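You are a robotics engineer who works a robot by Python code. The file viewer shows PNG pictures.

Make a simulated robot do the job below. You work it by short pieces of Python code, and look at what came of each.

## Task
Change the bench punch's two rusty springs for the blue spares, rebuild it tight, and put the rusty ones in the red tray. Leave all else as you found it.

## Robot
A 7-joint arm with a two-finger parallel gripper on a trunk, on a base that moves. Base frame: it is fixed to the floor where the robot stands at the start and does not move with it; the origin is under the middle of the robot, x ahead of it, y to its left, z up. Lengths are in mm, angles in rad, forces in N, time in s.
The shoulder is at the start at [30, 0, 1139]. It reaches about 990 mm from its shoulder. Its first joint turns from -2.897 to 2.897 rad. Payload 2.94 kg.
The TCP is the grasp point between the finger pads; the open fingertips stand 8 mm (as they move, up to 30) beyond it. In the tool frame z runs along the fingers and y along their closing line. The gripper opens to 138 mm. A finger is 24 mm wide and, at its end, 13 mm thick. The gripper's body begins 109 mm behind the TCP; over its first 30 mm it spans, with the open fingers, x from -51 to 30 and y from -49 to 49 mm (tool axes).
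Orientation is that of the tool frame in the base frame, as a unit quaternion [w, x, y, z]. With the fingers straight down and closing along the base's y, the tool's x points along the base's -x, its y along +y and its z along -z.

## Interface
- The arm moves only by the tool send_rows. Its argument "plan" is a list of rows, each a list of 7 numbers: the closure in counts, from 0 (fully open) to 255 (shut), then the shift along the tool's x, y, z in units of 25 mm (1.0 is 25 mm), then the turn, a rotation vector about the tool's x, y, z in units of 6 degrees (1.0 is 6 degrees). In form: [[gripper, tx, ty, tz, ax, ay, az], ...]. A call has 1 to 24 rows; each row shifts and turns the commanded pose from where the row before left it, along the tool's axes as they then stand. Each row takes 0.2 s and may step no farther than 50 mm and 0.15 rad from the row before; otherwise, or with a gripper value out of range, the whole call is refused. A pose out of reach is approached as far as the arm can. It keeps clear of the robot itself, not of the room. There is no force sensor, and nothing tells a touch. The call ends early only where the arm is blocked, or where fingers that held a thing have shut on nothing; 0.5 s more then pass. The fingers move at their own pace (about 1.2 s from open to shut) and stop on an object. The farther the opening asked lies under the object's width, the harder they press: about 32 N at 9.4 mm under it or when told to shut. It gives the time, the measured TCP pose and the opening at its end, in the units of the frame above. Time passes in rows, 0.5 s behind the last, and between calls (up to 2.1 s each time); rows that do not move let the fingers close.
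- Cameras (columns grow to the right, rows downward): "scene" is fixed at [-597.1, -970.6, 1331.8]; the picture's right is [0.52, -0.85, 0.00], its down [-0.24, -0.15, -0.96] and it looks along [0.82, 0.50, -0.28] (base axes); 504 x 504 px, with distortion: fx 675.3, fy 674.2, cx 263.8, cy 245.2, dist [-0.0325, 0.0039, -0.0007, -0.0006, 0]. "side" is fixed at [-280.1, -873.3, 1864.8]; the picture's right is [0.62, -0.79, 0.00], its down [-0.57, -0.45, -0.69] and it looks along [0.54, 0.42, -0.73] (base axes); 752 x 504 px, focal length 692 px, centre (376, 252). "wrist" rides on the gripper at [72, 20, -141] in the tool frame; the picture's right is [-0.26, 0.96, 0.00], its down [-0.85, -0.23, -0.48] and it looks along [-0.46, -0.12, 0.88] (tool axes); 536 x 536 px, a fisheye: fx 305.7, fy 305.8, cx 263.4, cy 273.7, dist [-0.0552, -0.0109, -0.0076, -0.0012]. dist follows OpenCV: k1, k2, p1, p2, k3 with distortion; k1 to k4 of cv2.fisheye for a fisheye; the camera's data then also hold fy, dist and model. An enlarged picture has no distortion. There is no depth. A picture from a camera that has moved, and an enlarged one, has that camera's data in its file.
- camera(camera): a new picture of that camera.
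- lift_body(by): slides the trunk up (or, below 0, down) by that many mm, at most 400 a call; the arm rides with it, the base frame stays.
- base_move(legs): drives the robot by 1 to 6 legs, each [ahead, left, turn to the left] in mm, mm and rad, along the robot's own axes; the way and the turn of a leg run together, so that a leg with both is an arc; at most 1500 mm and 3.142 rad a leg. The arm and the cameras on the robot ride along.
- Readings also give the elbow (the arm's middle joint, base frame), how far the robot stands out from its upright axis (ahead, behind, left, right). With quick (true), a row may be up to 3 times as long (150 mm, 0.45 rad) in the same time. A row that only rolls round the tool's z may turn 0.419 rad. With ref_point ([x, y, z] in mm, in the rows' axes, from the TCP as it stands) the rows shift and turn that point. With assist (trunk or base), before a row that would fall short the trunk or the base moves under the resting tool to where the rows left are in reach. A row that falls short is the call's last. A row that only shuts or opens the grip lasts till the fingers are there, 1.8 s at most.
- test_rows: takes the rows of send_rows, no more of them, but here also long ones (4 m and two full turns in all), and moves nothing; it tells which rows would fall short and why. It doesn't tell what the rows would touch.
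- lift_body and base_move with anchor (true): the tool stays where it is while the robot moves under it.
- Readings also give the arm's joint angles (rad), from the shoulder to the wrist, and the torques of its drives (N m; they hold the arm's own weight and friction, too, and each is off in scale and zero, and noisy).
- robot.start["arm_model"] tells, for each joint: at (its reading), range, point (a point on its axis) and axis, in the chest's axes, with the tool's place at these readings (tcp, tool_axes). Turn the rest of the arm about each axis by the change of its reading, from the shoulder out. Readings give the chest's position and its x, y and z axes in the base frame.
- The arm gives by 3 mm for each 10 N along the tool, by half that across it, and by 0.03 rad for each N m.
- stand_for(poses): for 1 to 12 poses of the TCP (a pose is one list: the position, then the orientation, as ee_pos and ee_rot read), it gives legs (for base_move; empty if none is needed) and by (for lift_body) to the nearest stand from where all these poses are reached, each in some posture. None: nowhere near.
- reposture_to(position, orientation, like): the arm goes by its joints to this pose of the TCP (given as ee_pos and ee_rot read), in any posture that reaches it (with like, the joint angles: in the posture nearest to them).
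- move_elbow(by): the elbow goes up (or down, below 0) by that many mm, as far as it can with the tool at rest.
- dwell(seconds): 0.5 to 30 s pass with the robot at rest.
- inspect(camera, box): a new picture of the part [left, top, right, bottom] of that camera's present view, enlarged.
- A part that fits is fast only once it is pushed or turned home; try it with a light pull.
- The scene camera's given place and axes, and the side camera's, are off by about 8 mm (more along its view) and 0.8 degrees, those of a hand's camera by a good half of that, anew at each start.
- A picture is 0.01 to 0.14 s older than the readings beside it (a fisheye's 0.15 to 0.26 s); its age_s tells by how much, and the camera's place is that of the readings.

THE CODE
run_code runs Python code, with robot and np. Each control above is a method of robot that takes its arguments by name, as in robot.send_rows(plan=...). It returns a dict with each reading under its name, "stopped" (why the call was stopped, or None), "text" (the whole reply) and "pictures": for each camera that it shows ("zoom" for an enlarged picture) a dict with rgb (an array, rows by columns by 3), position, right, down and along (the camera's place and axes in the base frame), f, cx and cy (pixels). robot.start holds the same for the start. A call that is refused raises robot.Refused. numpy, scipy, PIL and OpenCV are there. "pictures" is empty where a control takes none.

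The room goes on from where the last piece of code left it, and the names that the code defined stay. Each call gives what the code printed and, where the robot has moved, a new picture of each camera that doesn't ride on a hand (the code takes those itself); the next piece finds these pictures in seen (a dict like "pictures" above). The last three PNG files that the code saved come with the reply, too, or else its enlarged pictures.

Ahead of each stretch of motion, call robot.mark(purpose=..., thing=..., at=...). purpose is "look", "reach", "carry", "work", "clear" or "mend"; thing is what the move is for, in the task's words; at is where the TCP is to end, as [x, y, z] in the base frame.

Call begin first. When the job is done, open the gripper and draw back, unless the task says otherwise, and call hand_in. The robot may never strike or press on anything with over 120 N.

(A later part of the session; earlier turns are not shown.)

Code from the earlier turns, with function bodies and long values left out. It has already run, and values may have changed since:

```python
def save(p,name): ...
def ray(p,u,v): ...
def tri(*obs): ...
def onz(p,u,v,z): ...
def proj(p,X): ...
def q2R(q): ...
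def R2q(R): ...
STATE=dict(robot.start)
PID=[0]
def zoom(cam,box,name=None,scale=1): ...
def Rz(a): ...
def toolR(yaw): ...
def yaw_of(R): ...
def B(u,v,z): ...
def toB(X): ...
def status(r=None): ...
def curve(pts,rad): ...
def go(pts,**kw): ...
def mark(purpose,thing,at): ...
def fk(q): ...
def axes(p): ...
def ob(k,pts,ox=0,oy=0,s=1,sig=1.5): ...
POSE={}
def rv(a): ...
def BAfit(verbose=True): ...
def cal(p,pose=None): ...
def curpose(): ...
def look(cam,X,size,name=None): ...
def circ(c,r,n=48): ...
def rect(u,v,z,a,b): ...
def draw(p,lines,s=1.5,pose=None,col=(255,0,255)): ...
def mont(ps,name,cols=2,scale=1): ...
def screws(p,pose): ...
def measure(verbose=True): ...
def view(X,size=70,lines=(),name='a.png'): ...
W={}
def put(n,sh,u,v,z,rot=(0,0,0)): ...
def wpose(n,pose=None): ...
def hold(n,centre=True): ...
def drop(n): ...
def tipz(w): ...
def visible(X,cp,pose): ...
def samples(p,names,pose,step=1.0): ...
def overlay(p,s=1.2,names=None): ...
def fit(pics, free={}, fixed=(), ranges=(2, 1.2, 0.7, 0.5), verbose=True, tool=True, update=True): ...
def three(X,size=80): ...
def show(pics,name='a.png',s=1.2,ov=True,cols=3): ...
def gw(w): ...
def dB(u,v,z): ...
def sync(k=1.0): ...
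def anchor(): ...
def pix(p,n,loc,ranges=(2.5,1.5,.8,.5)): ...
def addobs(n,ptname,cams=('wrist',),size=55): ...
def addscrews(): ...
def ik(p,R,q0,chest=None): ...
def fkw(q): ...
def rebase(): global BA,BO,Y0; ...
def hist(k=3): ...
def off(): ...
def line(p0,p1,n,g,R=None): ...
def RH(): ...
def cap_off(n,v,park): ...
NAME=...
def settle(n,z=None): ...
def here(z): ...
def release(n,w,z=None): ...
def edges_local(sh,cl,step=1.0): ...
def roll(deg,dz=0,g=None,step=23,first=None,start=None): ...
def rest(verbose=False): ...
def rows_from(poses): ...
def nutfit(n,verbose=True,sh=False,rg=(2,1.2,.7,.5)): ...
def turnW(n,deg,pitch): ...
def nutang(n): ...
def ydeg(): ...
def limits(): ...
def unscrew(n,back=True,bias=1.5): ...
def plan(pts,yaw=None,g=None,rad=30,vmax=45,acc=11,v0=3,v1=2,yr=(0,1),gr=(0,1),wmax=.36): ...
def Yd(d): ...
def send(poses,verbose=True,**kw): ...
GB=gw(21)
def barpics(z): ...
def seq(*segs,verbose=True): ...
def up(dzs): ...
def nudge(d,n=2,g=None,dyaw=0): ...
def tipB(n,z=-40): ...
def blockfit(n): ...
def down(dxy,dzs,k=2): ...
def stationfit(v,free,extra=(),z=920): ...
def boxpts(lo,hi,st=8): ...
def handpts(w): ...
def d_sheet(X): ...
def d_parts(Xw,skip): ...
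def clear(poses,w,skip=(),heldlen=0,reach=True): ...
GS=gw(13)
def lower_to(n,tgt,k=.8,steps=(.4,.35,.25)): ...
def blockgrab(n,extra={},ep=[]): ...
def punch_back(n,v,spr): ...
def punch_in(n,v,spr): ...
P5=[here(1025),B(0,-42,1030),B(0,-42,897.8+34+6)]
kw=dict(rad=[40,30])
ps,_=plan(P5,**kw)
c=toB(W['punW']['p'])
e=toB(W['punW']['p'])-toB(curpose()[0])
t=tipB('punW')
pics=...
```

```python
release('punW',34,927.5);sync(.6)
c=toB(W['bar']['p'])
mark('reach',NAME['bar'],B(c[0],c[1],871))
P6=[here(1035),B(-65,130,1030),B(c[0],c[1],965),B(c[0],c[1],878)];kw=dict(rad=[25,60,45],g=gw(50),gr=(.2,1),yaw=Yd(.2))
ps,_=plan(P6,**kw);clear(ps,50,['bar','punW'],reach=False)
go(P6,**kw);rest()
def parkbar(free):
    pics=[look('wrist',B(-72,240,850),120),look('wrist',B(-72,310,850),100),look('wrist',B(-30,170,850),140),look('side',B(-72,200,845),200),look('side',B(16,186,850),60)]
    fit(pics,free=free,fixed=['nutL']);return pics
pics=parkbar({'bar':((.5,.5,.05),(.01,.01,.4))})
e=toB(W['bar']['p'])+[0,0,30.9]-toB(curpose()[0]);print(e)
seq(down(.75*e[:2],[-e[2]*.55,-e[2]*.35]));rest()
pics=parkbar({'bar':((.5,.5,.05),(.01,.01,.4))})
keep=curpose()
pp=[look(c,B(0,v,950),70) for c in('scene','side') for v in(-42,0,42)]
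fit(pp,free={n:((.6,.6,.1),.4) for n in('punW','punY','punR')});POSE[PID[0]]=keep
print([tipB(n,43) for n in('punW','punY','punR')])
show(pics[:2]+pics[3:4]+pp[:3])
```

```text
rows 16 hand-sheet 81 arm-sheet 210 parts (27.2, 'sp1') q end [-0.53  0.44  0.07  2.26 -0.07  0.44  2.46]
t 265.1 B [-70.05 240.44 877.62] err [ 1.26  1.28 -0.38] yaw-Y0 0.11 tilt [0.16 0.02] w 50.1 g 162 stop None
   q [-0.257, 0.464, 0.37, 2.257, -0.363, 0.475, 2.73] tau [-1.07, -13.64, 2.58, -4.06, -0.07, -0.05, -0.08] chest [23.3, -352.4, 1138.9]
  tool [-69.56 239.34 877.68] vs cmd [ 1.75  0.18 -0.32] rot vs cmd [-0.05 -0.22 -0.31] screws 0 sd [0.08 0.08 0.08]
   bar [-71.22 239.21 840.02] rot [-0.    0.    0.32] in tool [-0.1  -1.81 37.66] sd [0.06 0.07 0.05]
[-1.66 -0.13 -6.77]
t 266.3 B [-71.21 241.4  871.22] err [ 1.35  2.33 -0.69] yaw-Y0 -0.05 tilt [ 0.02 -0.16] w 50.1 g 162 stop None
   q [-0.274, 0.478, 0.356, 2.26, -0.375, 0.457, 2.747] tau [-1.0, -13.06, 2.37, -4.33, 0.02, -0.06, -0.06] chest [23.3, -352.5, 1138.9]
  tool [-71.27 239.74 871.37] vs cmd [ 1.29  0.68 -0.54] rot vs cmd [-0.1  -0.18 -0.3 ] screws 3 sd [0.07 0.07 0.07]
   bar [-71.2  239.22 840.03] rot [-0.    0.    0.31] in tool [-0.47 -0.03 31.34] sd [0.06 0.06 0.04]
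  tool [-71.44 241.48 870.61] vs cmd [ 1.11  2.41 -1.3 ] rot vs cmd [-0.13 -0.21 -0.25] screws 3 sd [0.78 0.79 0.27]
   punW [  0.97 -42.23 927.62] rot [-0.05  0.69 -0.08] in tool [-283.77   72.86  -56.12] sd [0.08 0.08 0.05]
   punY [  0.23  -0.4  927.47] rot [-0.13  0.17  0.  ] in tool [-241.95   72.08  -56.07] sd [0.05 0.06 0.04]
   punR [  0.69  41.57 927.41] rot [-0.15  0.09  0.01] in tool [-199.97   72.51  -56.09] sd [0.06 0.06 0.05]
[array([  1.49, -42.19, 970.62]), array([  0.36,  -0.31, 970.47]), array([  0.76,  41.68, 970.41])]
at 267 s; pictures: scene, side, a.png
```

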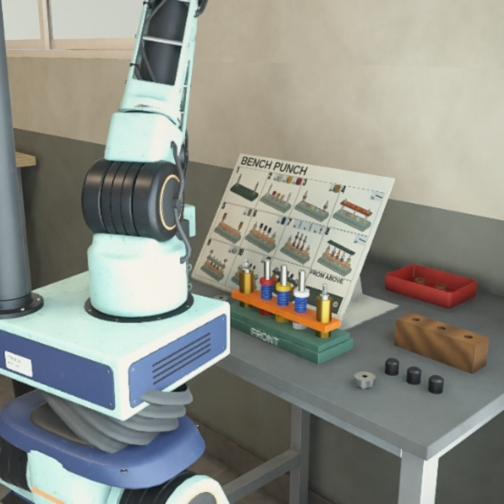

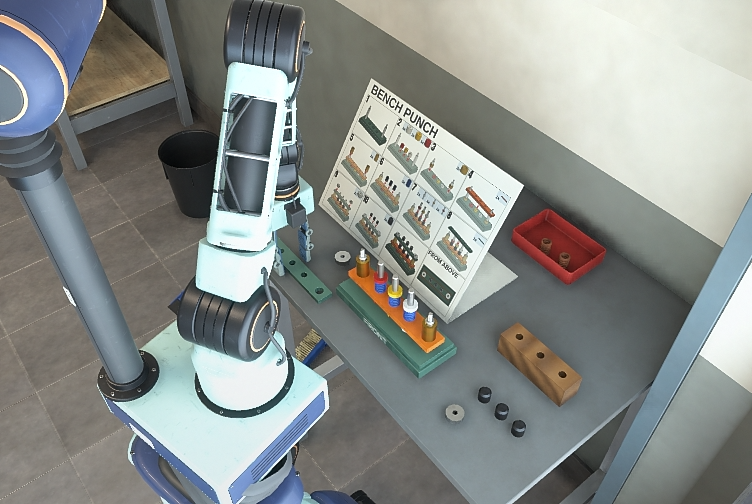

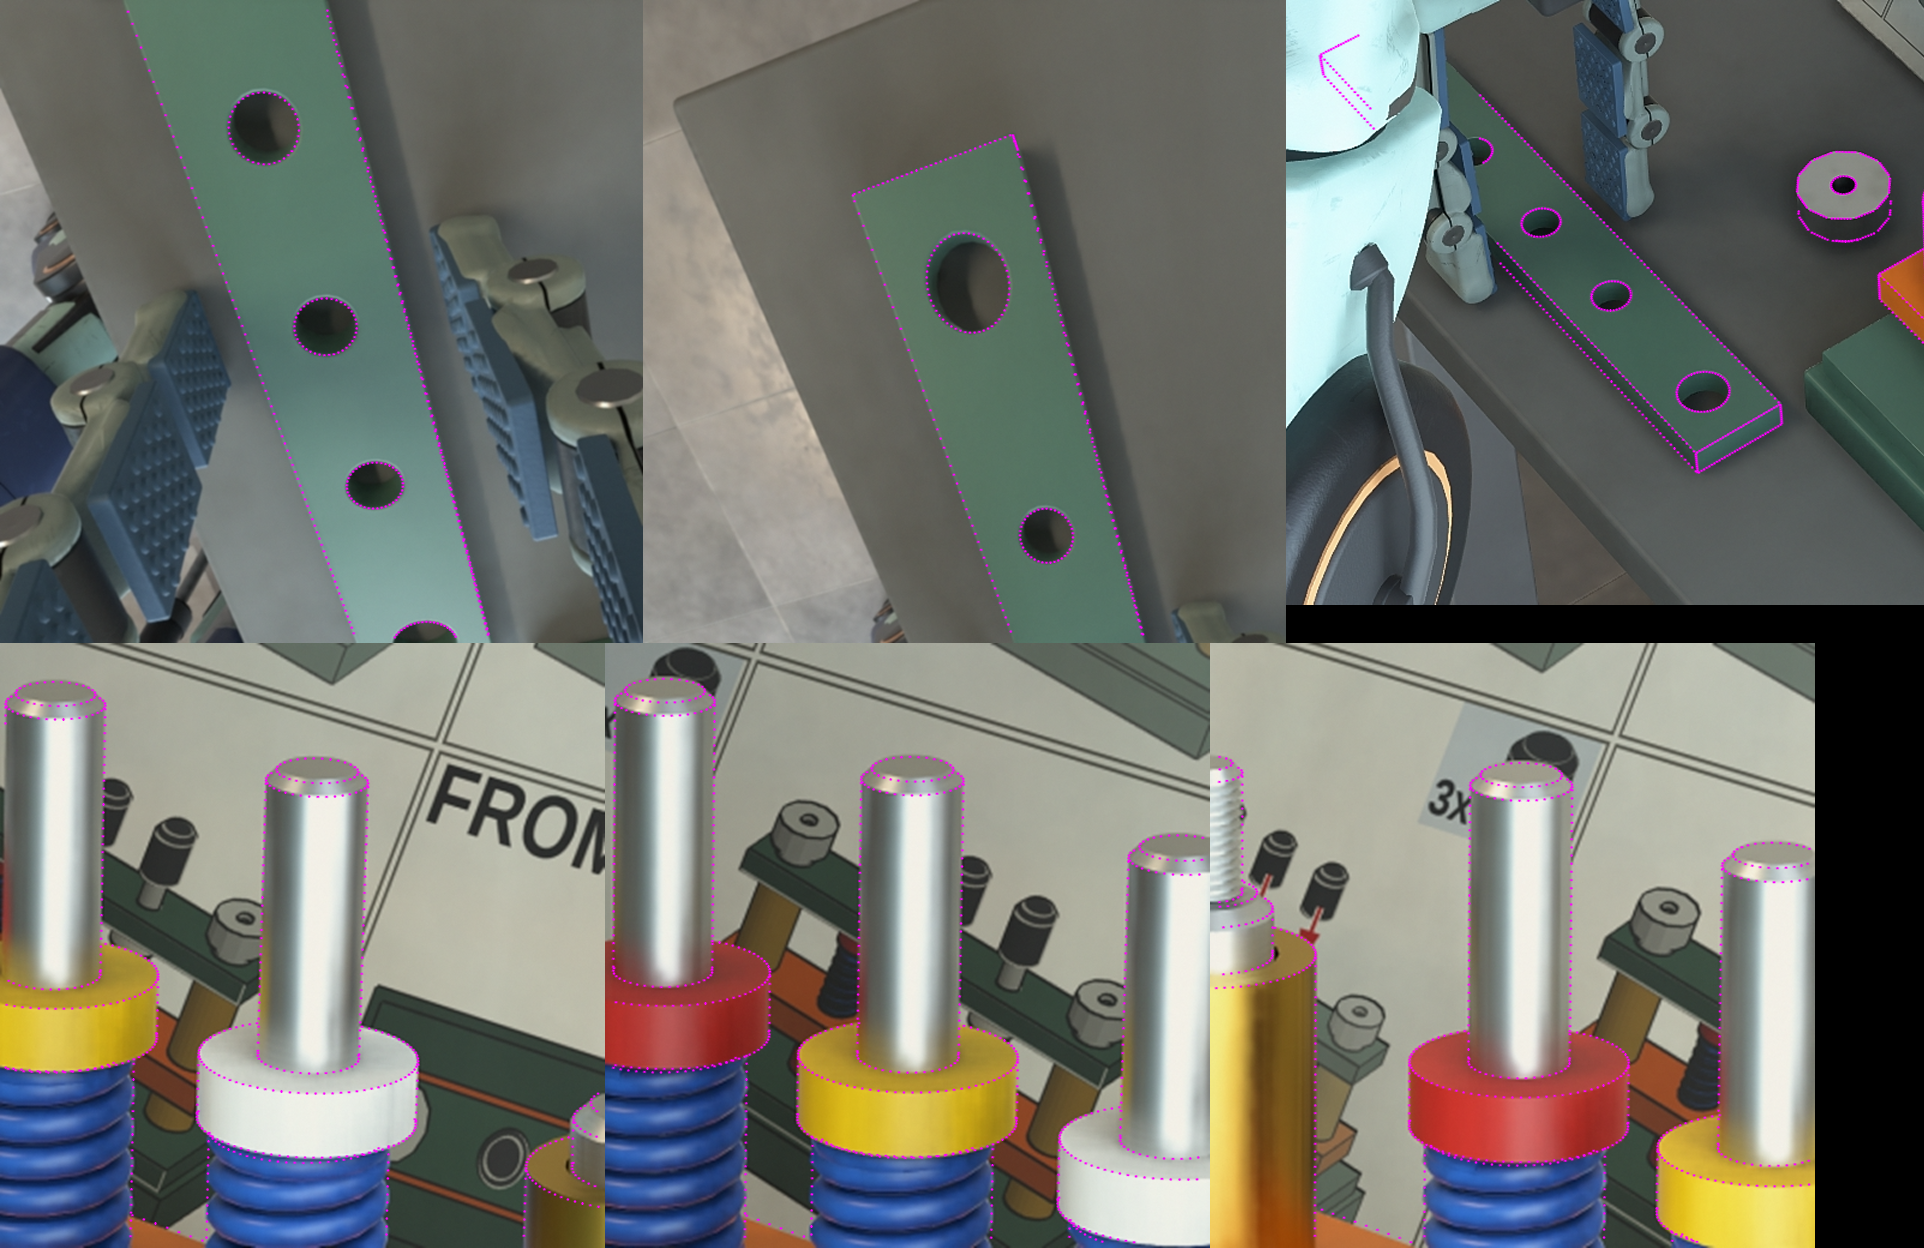

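```python
sync(.4);hold('bar');W['bar']['held']=(W['bar']['held'][0],RH())
mark('carry',NAME['bar'],B(0,0.5,967.3))
seq(('grip',GB)); assert 30<STATE['gripper_width']<36
go([here(965),B(-70,175,1040),B(.8,.2,1045),B(.8,.2,1010)],rad=[45,50,22],vmax=40,acc=9,yaw=Yd(.4));rest()
def barfit(z,sh=True):
    pics=barpics(z)+[look(c,B(0,-20,945),110) for c in('scene','side')]
    fit(pics,free={'bar':(.6,.4)}|{n:((.3,.3,.1),.3) for n in('punW','punY','punR')},fixed=['slvL','slvR','studL','studR','orange'])
    p,R=wpose('bar')
    E=np.array([tipB(n,43.6)-toB(p+R@[0,v,0]) for n,v in(('punW',-42),('punY',0),('punR',42))]);print('top-hole',E)
    if sh: show(pics[:5]+[look('scene',B(0,0,945),200)])
    return E
E=barfit(980)
```

```text
t 267.6 B [-71.25 241.59 871.42] err [ 0.78  2.25 -0.27] yaw-Y0 -0.05 tilt [ 0.09 -0.07] w 34.0 g 215 stop None
   q [-0.274, 0.476, 0.356, 2.262, -0.375, 0.456, 2.747] tau [-0.96, -13.23, 2.63, -3.99, 0.02, -0.01, -0.1] chest [23.3, -352.5, 1138.9]
t 271.2 B [  -1.05   -0.15 1010.52] err [-1.85 -0.35  0.52] yaw-Y0 0.52 tilt [ 0.18 -0.14] w 34.0 g 215 stop None
   q [0.248, 0.012, 0.099, 2.316, -0.005, 0.81, 1.662] tau [-0.17, -9.27, 1.33, -6.54, 0.01, 0.01, -0.11] chest [23.4, -352.5, 1138.9]
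  tool [  -0.3    -0.36 1010.42] vs cmd [-1.1  -0.56  0.42] rot vs cmd [-0.1  -0.15  0.15] screws 8 sd [0.04 0.05 0.06]
   bar [  0.07  -1.19 978.56] rot [-0.16 -0.11  0.69] in tool [-0.77  0.29 31.86] sd [0.03 0.05 0.06]
   punW [  0.98 -42.18 927.59] rot [-0.12  0.88 -0.08] in tool [-41.68   0.67  82.9 ] sd [0.06 0.06 0.05]
   punY [  0.23  -0.34 927.46] rot [-0.15  0.28 -0.  ] in tool [ 0.16  0.31 82.96] sd [0.06 0.06 0.05]
   punR [  0.72  41.63 927.39] rot [-0.13  0.16  0.01] in tool [42.13  1.21 82.96] sd [0.07 0.08 0.05]
top-hole [[ 1.07  1.09 -7.49]
 [ 0.36  0.96 -7.5 ]
 [ 1.27  0.92 -7.45]]
at 272 s; pictures: scene, side, a.png
```

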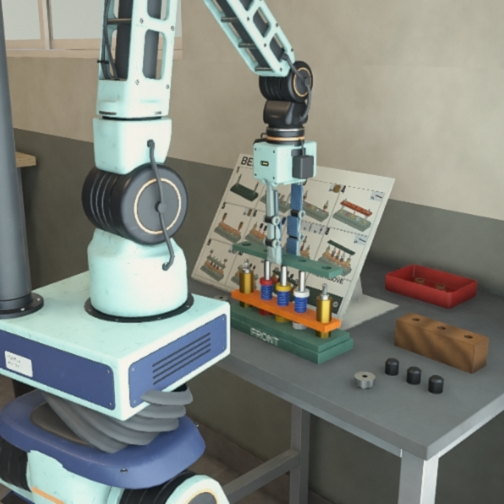

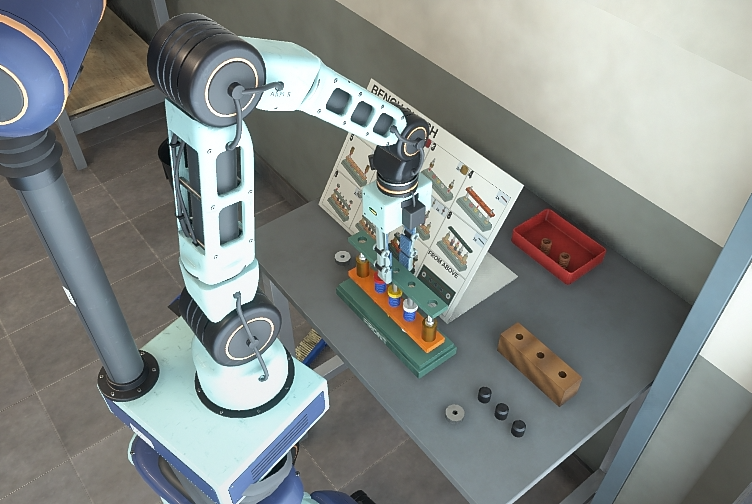

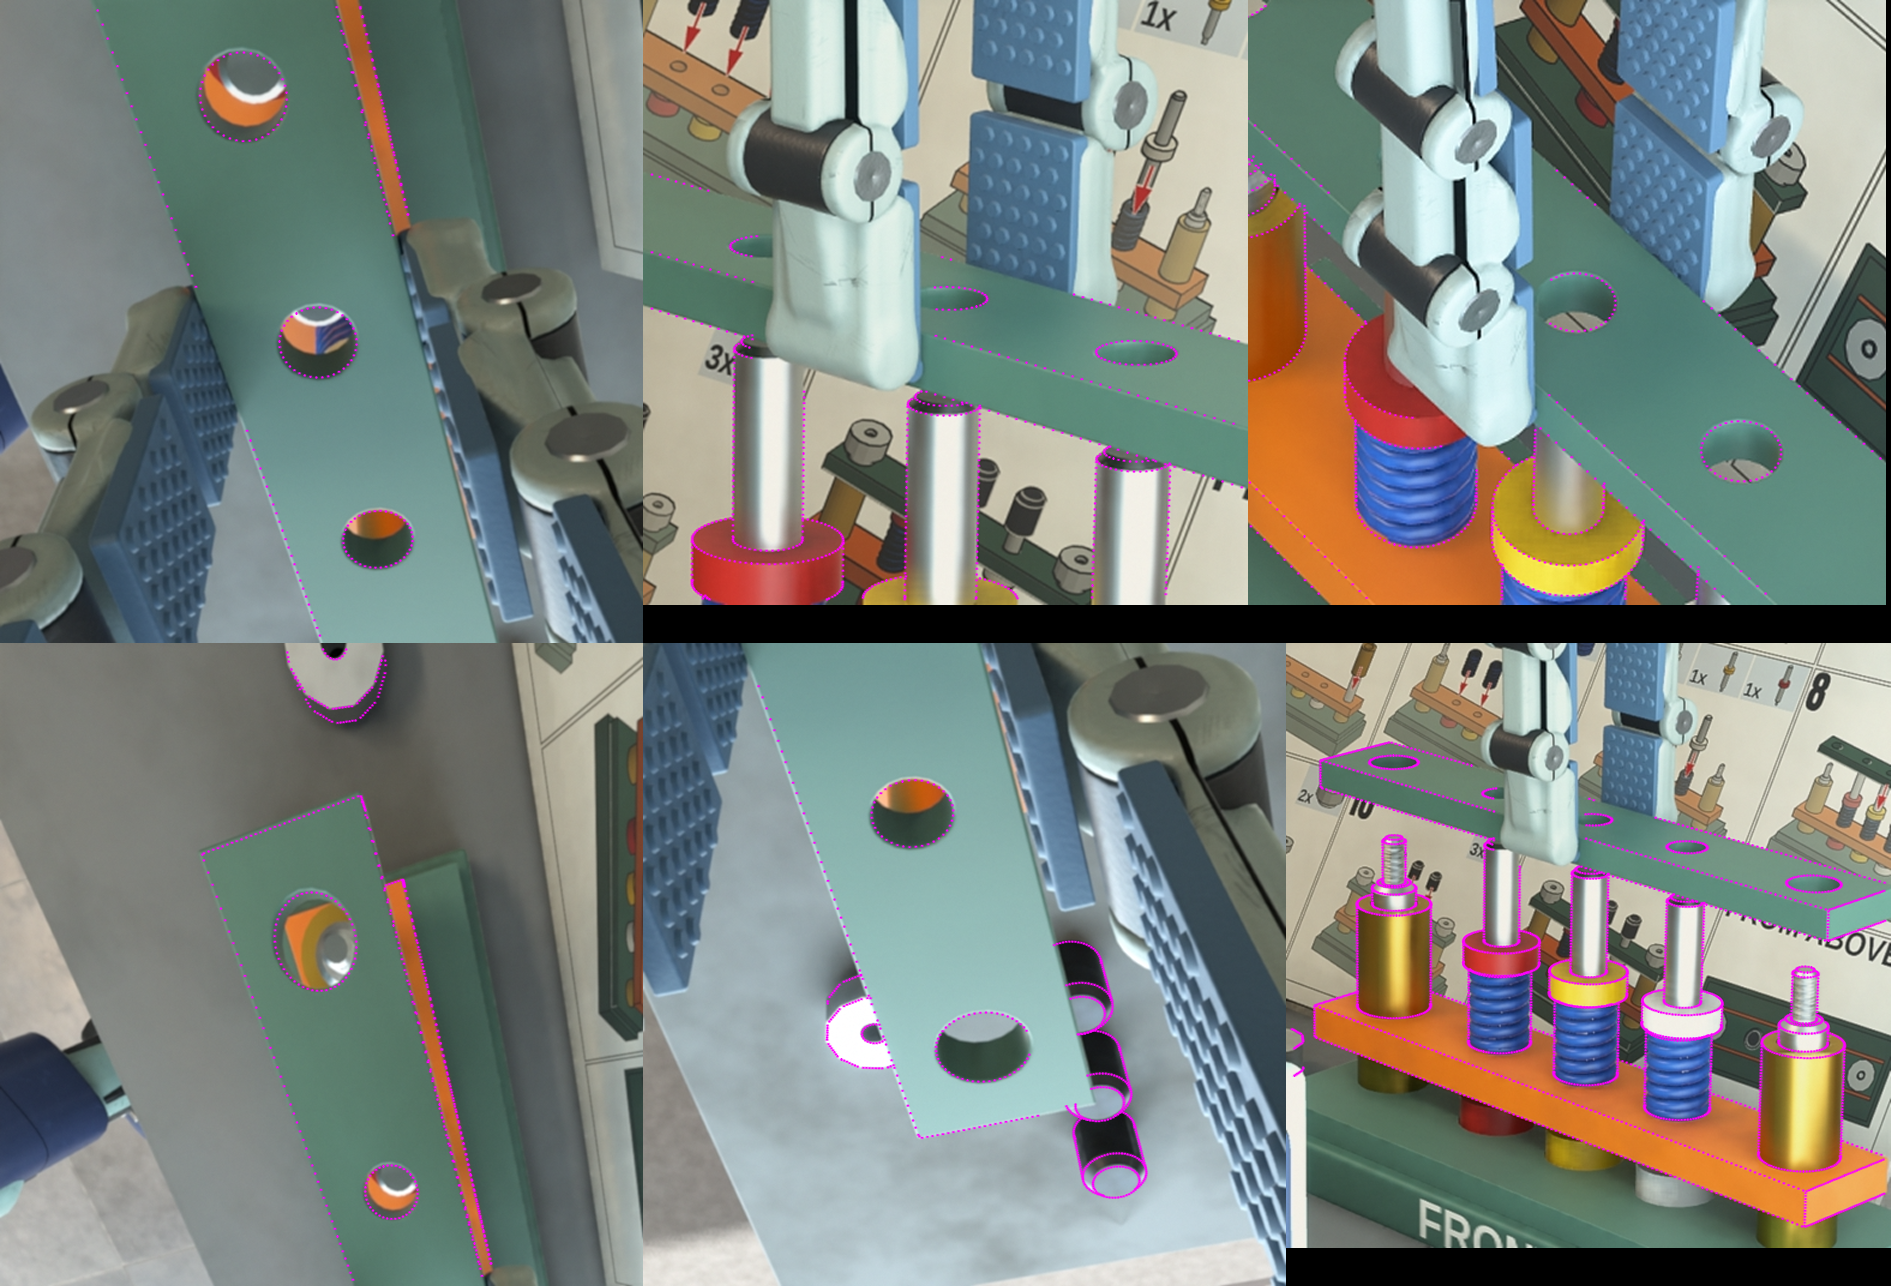

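```python
seq(nudge((.55,.6,-5.2),2,None,-.25));rest();E=barfit(975,False)
m=E.mean(0)
if np.hypot(E[:,0],E[:,1]).max()<1.5:
    seq(down(.5*m[:2],[1.2,1.2,1.2,1.5,2],1));rest();E=barfit(968)
else: E=barfit(975)
```

```text
t 272.6 B [  -0.56    0.38 1005.92] err [-1.91 -0.42  1.12] yaw-Y0 0.11 tilt [0. 0.] w 34.0 g 215 stop None
   q [0.248, 0.028, 0.101, 2.32, -0.007, 0.794, 1.674] tau [-1.31, -8.76, 1.39, -7.25, -0.07, -0.04, -0.08] chest [23.3, -352.5, 1138.9]
  tool [   0.33    0.51 1004.64] vs cmd [-1.02 -0.29 -0.16] rot vs cmd [-0.06 -0.06 -0.05] screws 8 sd [0.04 0.05 0.06]
   bar [  0.65  -0.42 972.67] rot [-0.16  0.09  0.2 ] in tool [-0.9   0.28 31.97] sd [0.03 0.05 0.06]
   punW [  1.04 -42.12 927.5 ] rot [-0.04  0.77 -0.08] in tool [-42.55   0.56  77.18] sd [0.07 0.06 0.05]
   punY [  0.25  -0.27 927.41] rot [-0.06  0.25 -0.  ] in tool [-0.7  -0.16 77.23] sd [0.06 0.06 0.05]
   punR [  0.76  41.68 927.35] rot [-0.09  0.11  0.01] in tool [41.25  0.42 77.25] sd [0.07 0.09 0.05]
top-hole [[ 0.83  0.33 -1.69]
 [-0.21  0.2  -1.67]
 [ 0.33  0.18 -1.61]]
t 274.3 B [  0.05   0.84 999.42] err [-1.46 -0.08  1.72] yaw-Y0 0.11 tilt [0. 0.] w 34.0 g 215 stop None
   q [0.246, 0.042, 0.101, 2.325, -0.01, 0.775, 1.677] tau [-0.69, -9.08, 1.4, -6.59, 0.04, -0.1, -0.08] chest [23.4, -352.5, 1138.9]
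  tool [  1.08   0.86 998.78] vs cmd [-0.43 -0.06  1.08] rot vs cmd [-0.06 -0.06 -0.08] screws 8 sd [0.04 0.05 0.07]
   bar [  1.38  -0.07 966.79] rot [-0.16  0.09  0.18] in tool [-0.9   0.26 31.99] sd [0.03 0.05 0.06]
   punW [  0.93 -42.15 927.49] rot [ 0.02  0.61 -0.08] in tool [-42.93  -0.27  71.34] sd [0.06 0.06 0.05]
   punY [  0.5   -0.29 927.44] rot [-0.    0.48 -0.  ] in tool [-1.07 -0.65 71.34] sd [0.06 0.06 0.05]
   punR [  0.79  41.69 927.35] rot [-0.1   0.09  0.01] in tool [40.91 -0.32 71.39] sd [0.08 0.09 0.06]
top-hole [[-0.12 -0.09  4.18]
 [-0.51 -0.21  4.25]
 [-0.4  -0.16  4.28]]
at 275 s; pictures: scene, side, a.png
```

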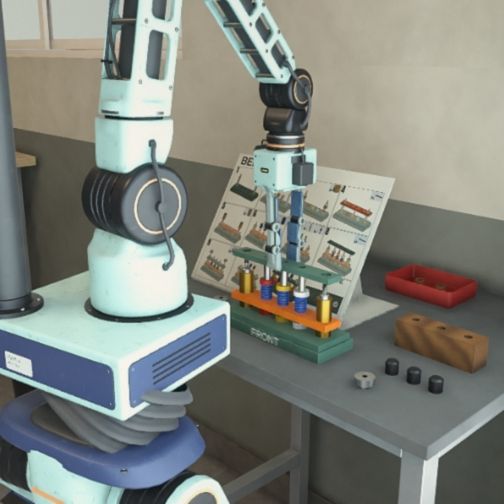

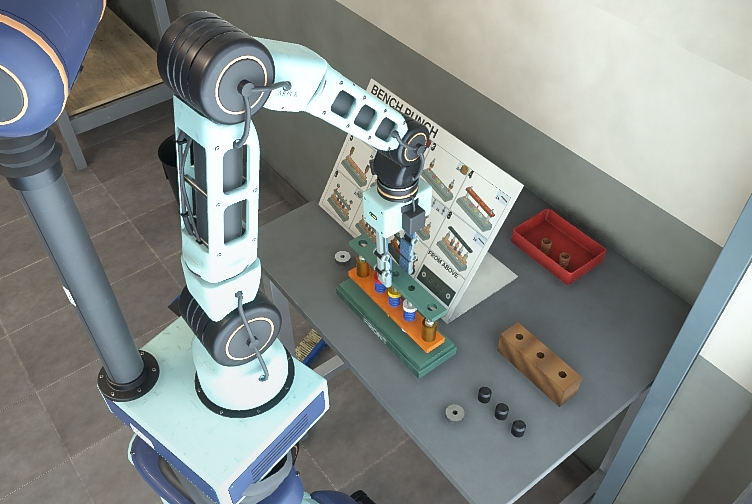

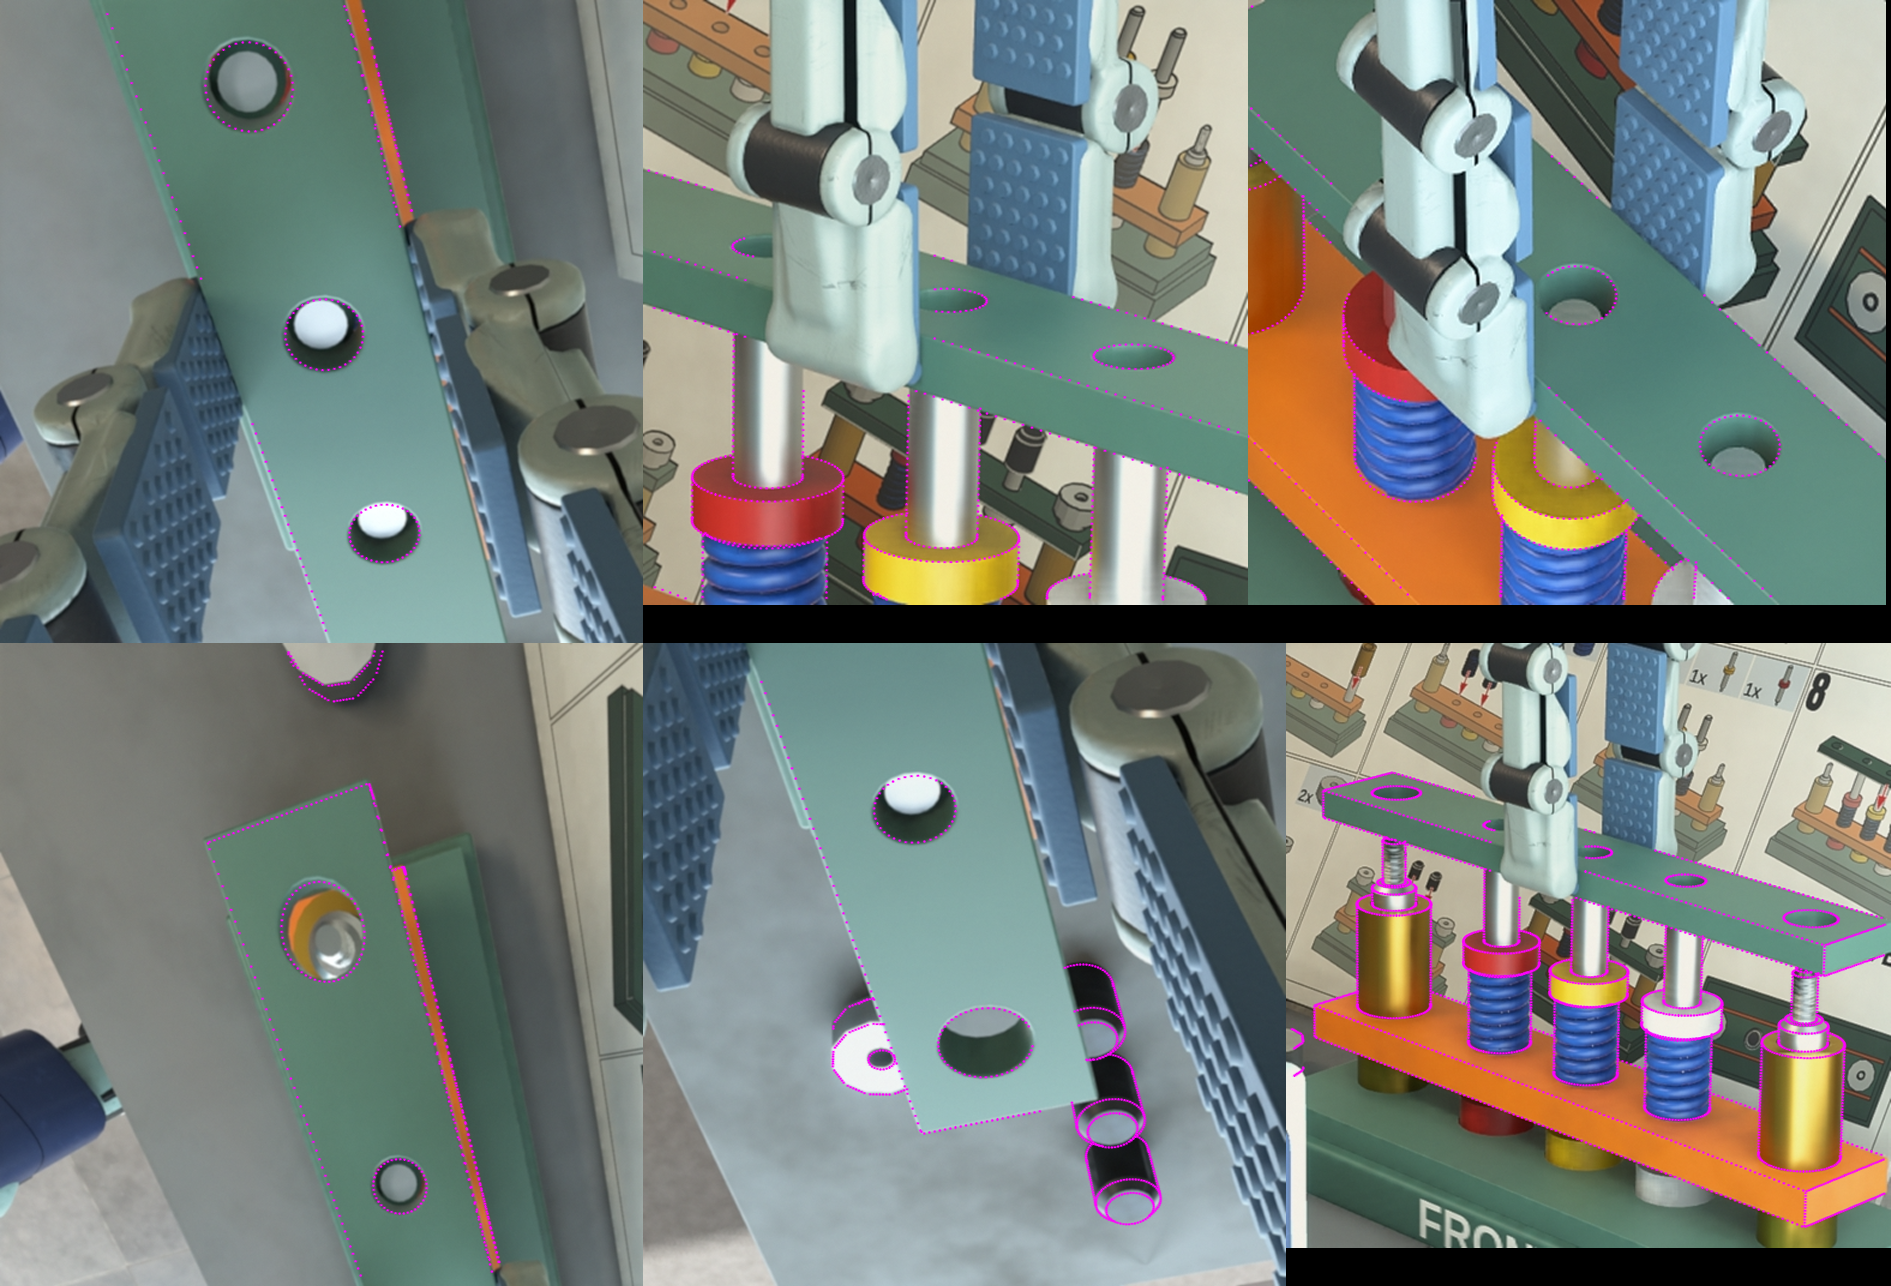

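```python
seq(nudge((-.9,0,-9),3,None,-.1),up([-4,-4,-3.5]));rest();E=barfit(947,False)
b=toB(wpose('bar')[0])
if abs(b[2]-946.3)<2 and np.hypot(*b[:2])<1.6:
    seq(down(-.6*b[:2],np.array([2,1.5,1.5,2.5,2.5])/10*(b[2]-935.8),1));rest()
E=barfit(938)
```

```text
t 276.3 B [  0.31   0.6  977.22] err [-0.3  -0.32  0.02] yaw-Y0 0.11 tilt [-0.07 -0.09] w 34.0 g 215 stop None
   q [0.243, 0.091, 0.098, 2.353, -0.017, 0.698, 1.682] tau [-1.01, -10.15, 1.46, -5.85, 0.02, -0.03, -0.06] chest [23.5, -352.6, 1138.9]
  tool [  0.3    0.04 976.26] vs cmd [-0.31 -0.88 -0.94] rot vs cmd [-0.12 -0.04  0.01] screws 8 sd [0.03 0.04 0.07]
   bar [  0.63  -0.75 944.27] rot [-0.18  0.11  0.17] in tool [-0.72  0.31 31.99] sd [0.03 0.05 0.07]
   punW [  0.55 -42.38 927.57] rot [-0.04  0.32 -0.08] in tool [-42.32   0.17  48.78] sd [0.07 0.08 0.03]
   punY [  0.18  -0.46 927.5 ] rot [-0.12  0.11 -0.  ] in tool [-0.4  -0.16 48.76] sd [0.09 0.09 0.04]
   punR [  0.74  41.55 927.36] rot [-0.23 -0.14  0.01] in tool [41.62  0.45 48.81] sd [0.12 0.11 0.05]
top-hole [[ 0.03  0.4  26.77]
 [-0.37  0.37 26.83]
 [ 0.12  0.48 26.82]]
  tool [  0.27   0.05 976.27] vs cmd [-0.34 -0.87 -0.93] rot vs cmd [-0.1  -0.04 -0.01] screws 8 sd [0.03 0.04 0.07]
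   bar [  0.61  -0.79 944.3 ] rot [-0.16  0.11  0.17] in tool [-0.78  0.32 31.97] sd [0.03 0.05 0.07]
   punW [  0.54 -42.41 927.57] rot [-0.04  0.28 -0.08] in tool [-42.37   0.21  48.77] sd [0.07 0.08 0.04]
   punY [  0.19  -0.52 927.51] rot [-0.17  0.06  0.  ] in tool [-0.48 -0.11 48.76] sd [0.09 0.1  0.04]
   punR [  0.71  41.55 927.38] rot [-0.23 -0.13  0.01] in tool [41.59  0.44 48.82] sd [0.12 0.11 0.05]
top-hole [[ 0.02  0.41 26.76]
 [-0.38  0.4  26.81]
 [ 0.13  0.52 26.8 ]]
at 277 s; pictures: scene, side, a.png
```

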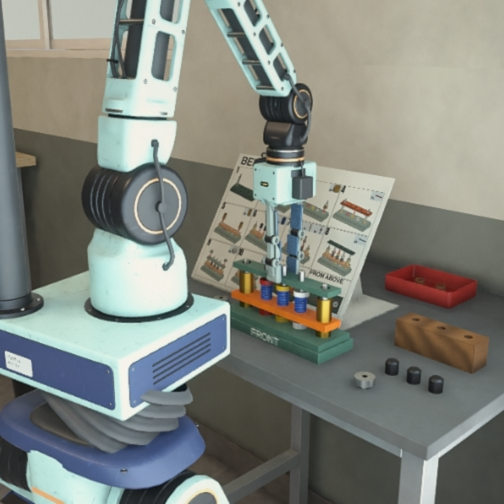

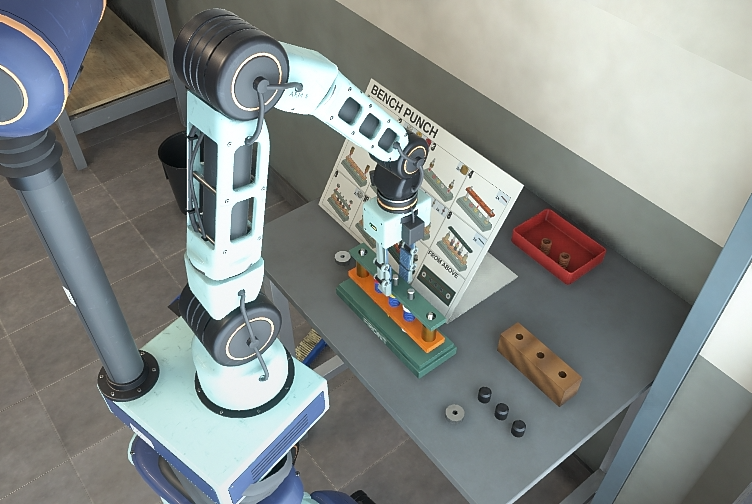

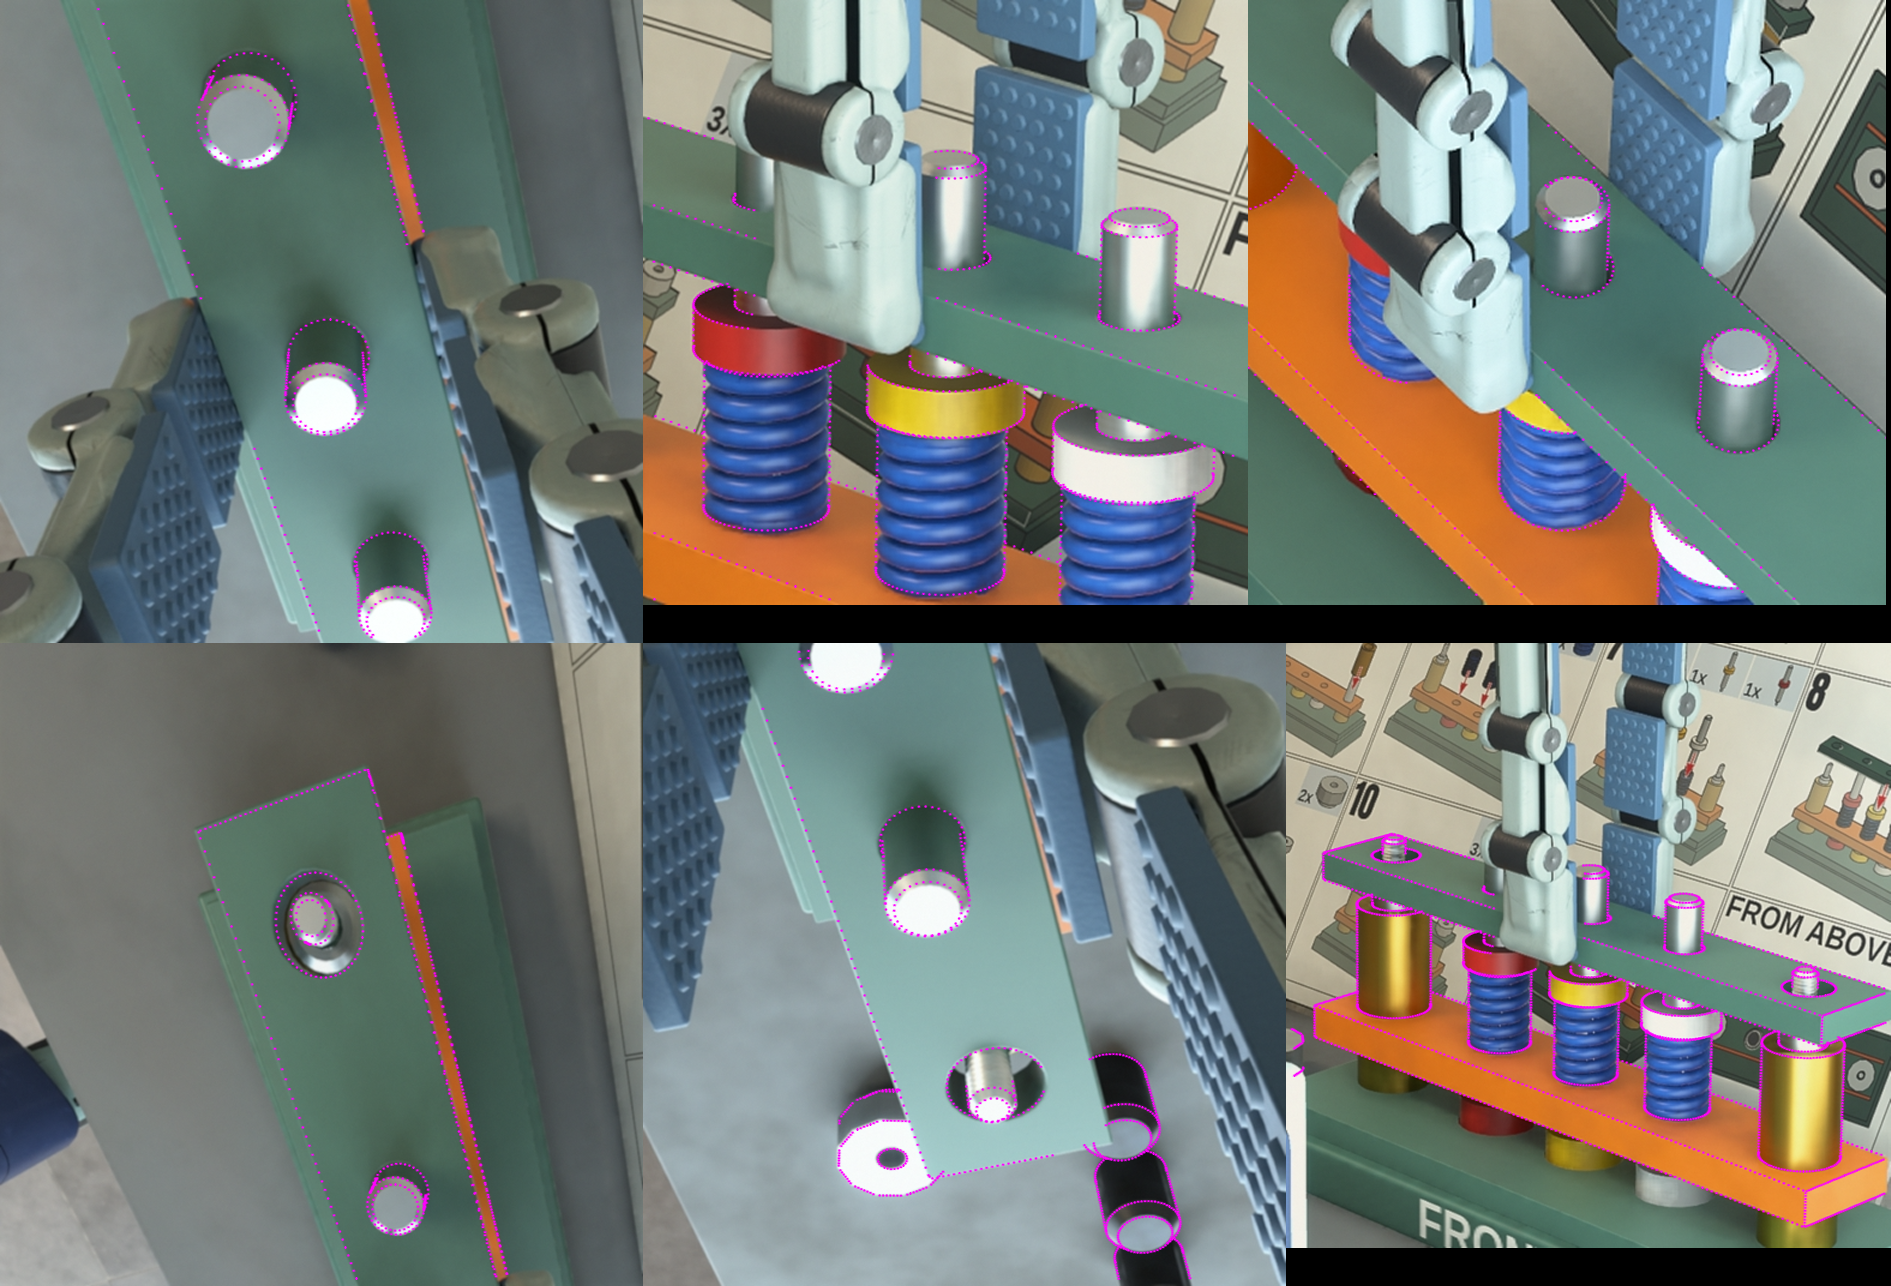

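```python
seq(down((-.45,.5),[1.5,1.5,1.5,2,2.2],1));rest();E=barfit(938)
```

```text
t 278.1 B [ -0.13  -0.54 969.72] err [-0.29 -1.96  1.22] yaw-Y0 -0.05 tilt [ 0.02 -0.16] w 34.0 g 215 stop None
   q [0.241, 0.105, 0.098, 2.36, -0.021, 0.675, 1.689] tau [-0.91, -9.48, 1.52, -6.0, -0.12, -0.19, -0.1] chest [23.3, -352.5, 1138.9]
  tool [ -0.05   0.35 968.98] vs cmd [-0.21 -1.07  0.48] rot vs cmd [-0.2   0.01 -0.09] screws 8 sd [0.03 0.04 0.06]
   bar [  0.28  -0.35 937.11] rot [-0.18  0.12  0.14] in tool [-0.59  0.34 31.87] sd [0.03 0.04 0.06]
   punW [  0.49 -42.44 927.62] rot [-0.05  0.33 -0.08] in tool [-42.65   0.58  41.51] sd [0.08 0.11 0.05]
   punY [  0.07  -0.59 927.54] rot [-0.24  0.23 -0.  ] in tool [-0.79  0.13 41.44] sd [0.12 0.14 0.05]
   punR [  0.68  41.52 927.35] rot [-0.15 -0.05  0.01] in tool [41.31  0.7  41.49] sd [0.13 0.14 0.06]
top-hole [[ 0.36 -0.05 33.97]
 [-0.04 -0.05 34.02]
 [ 0.46 -0.01 33.97]]
at 279 s; pictures: scene, side, a.png
```

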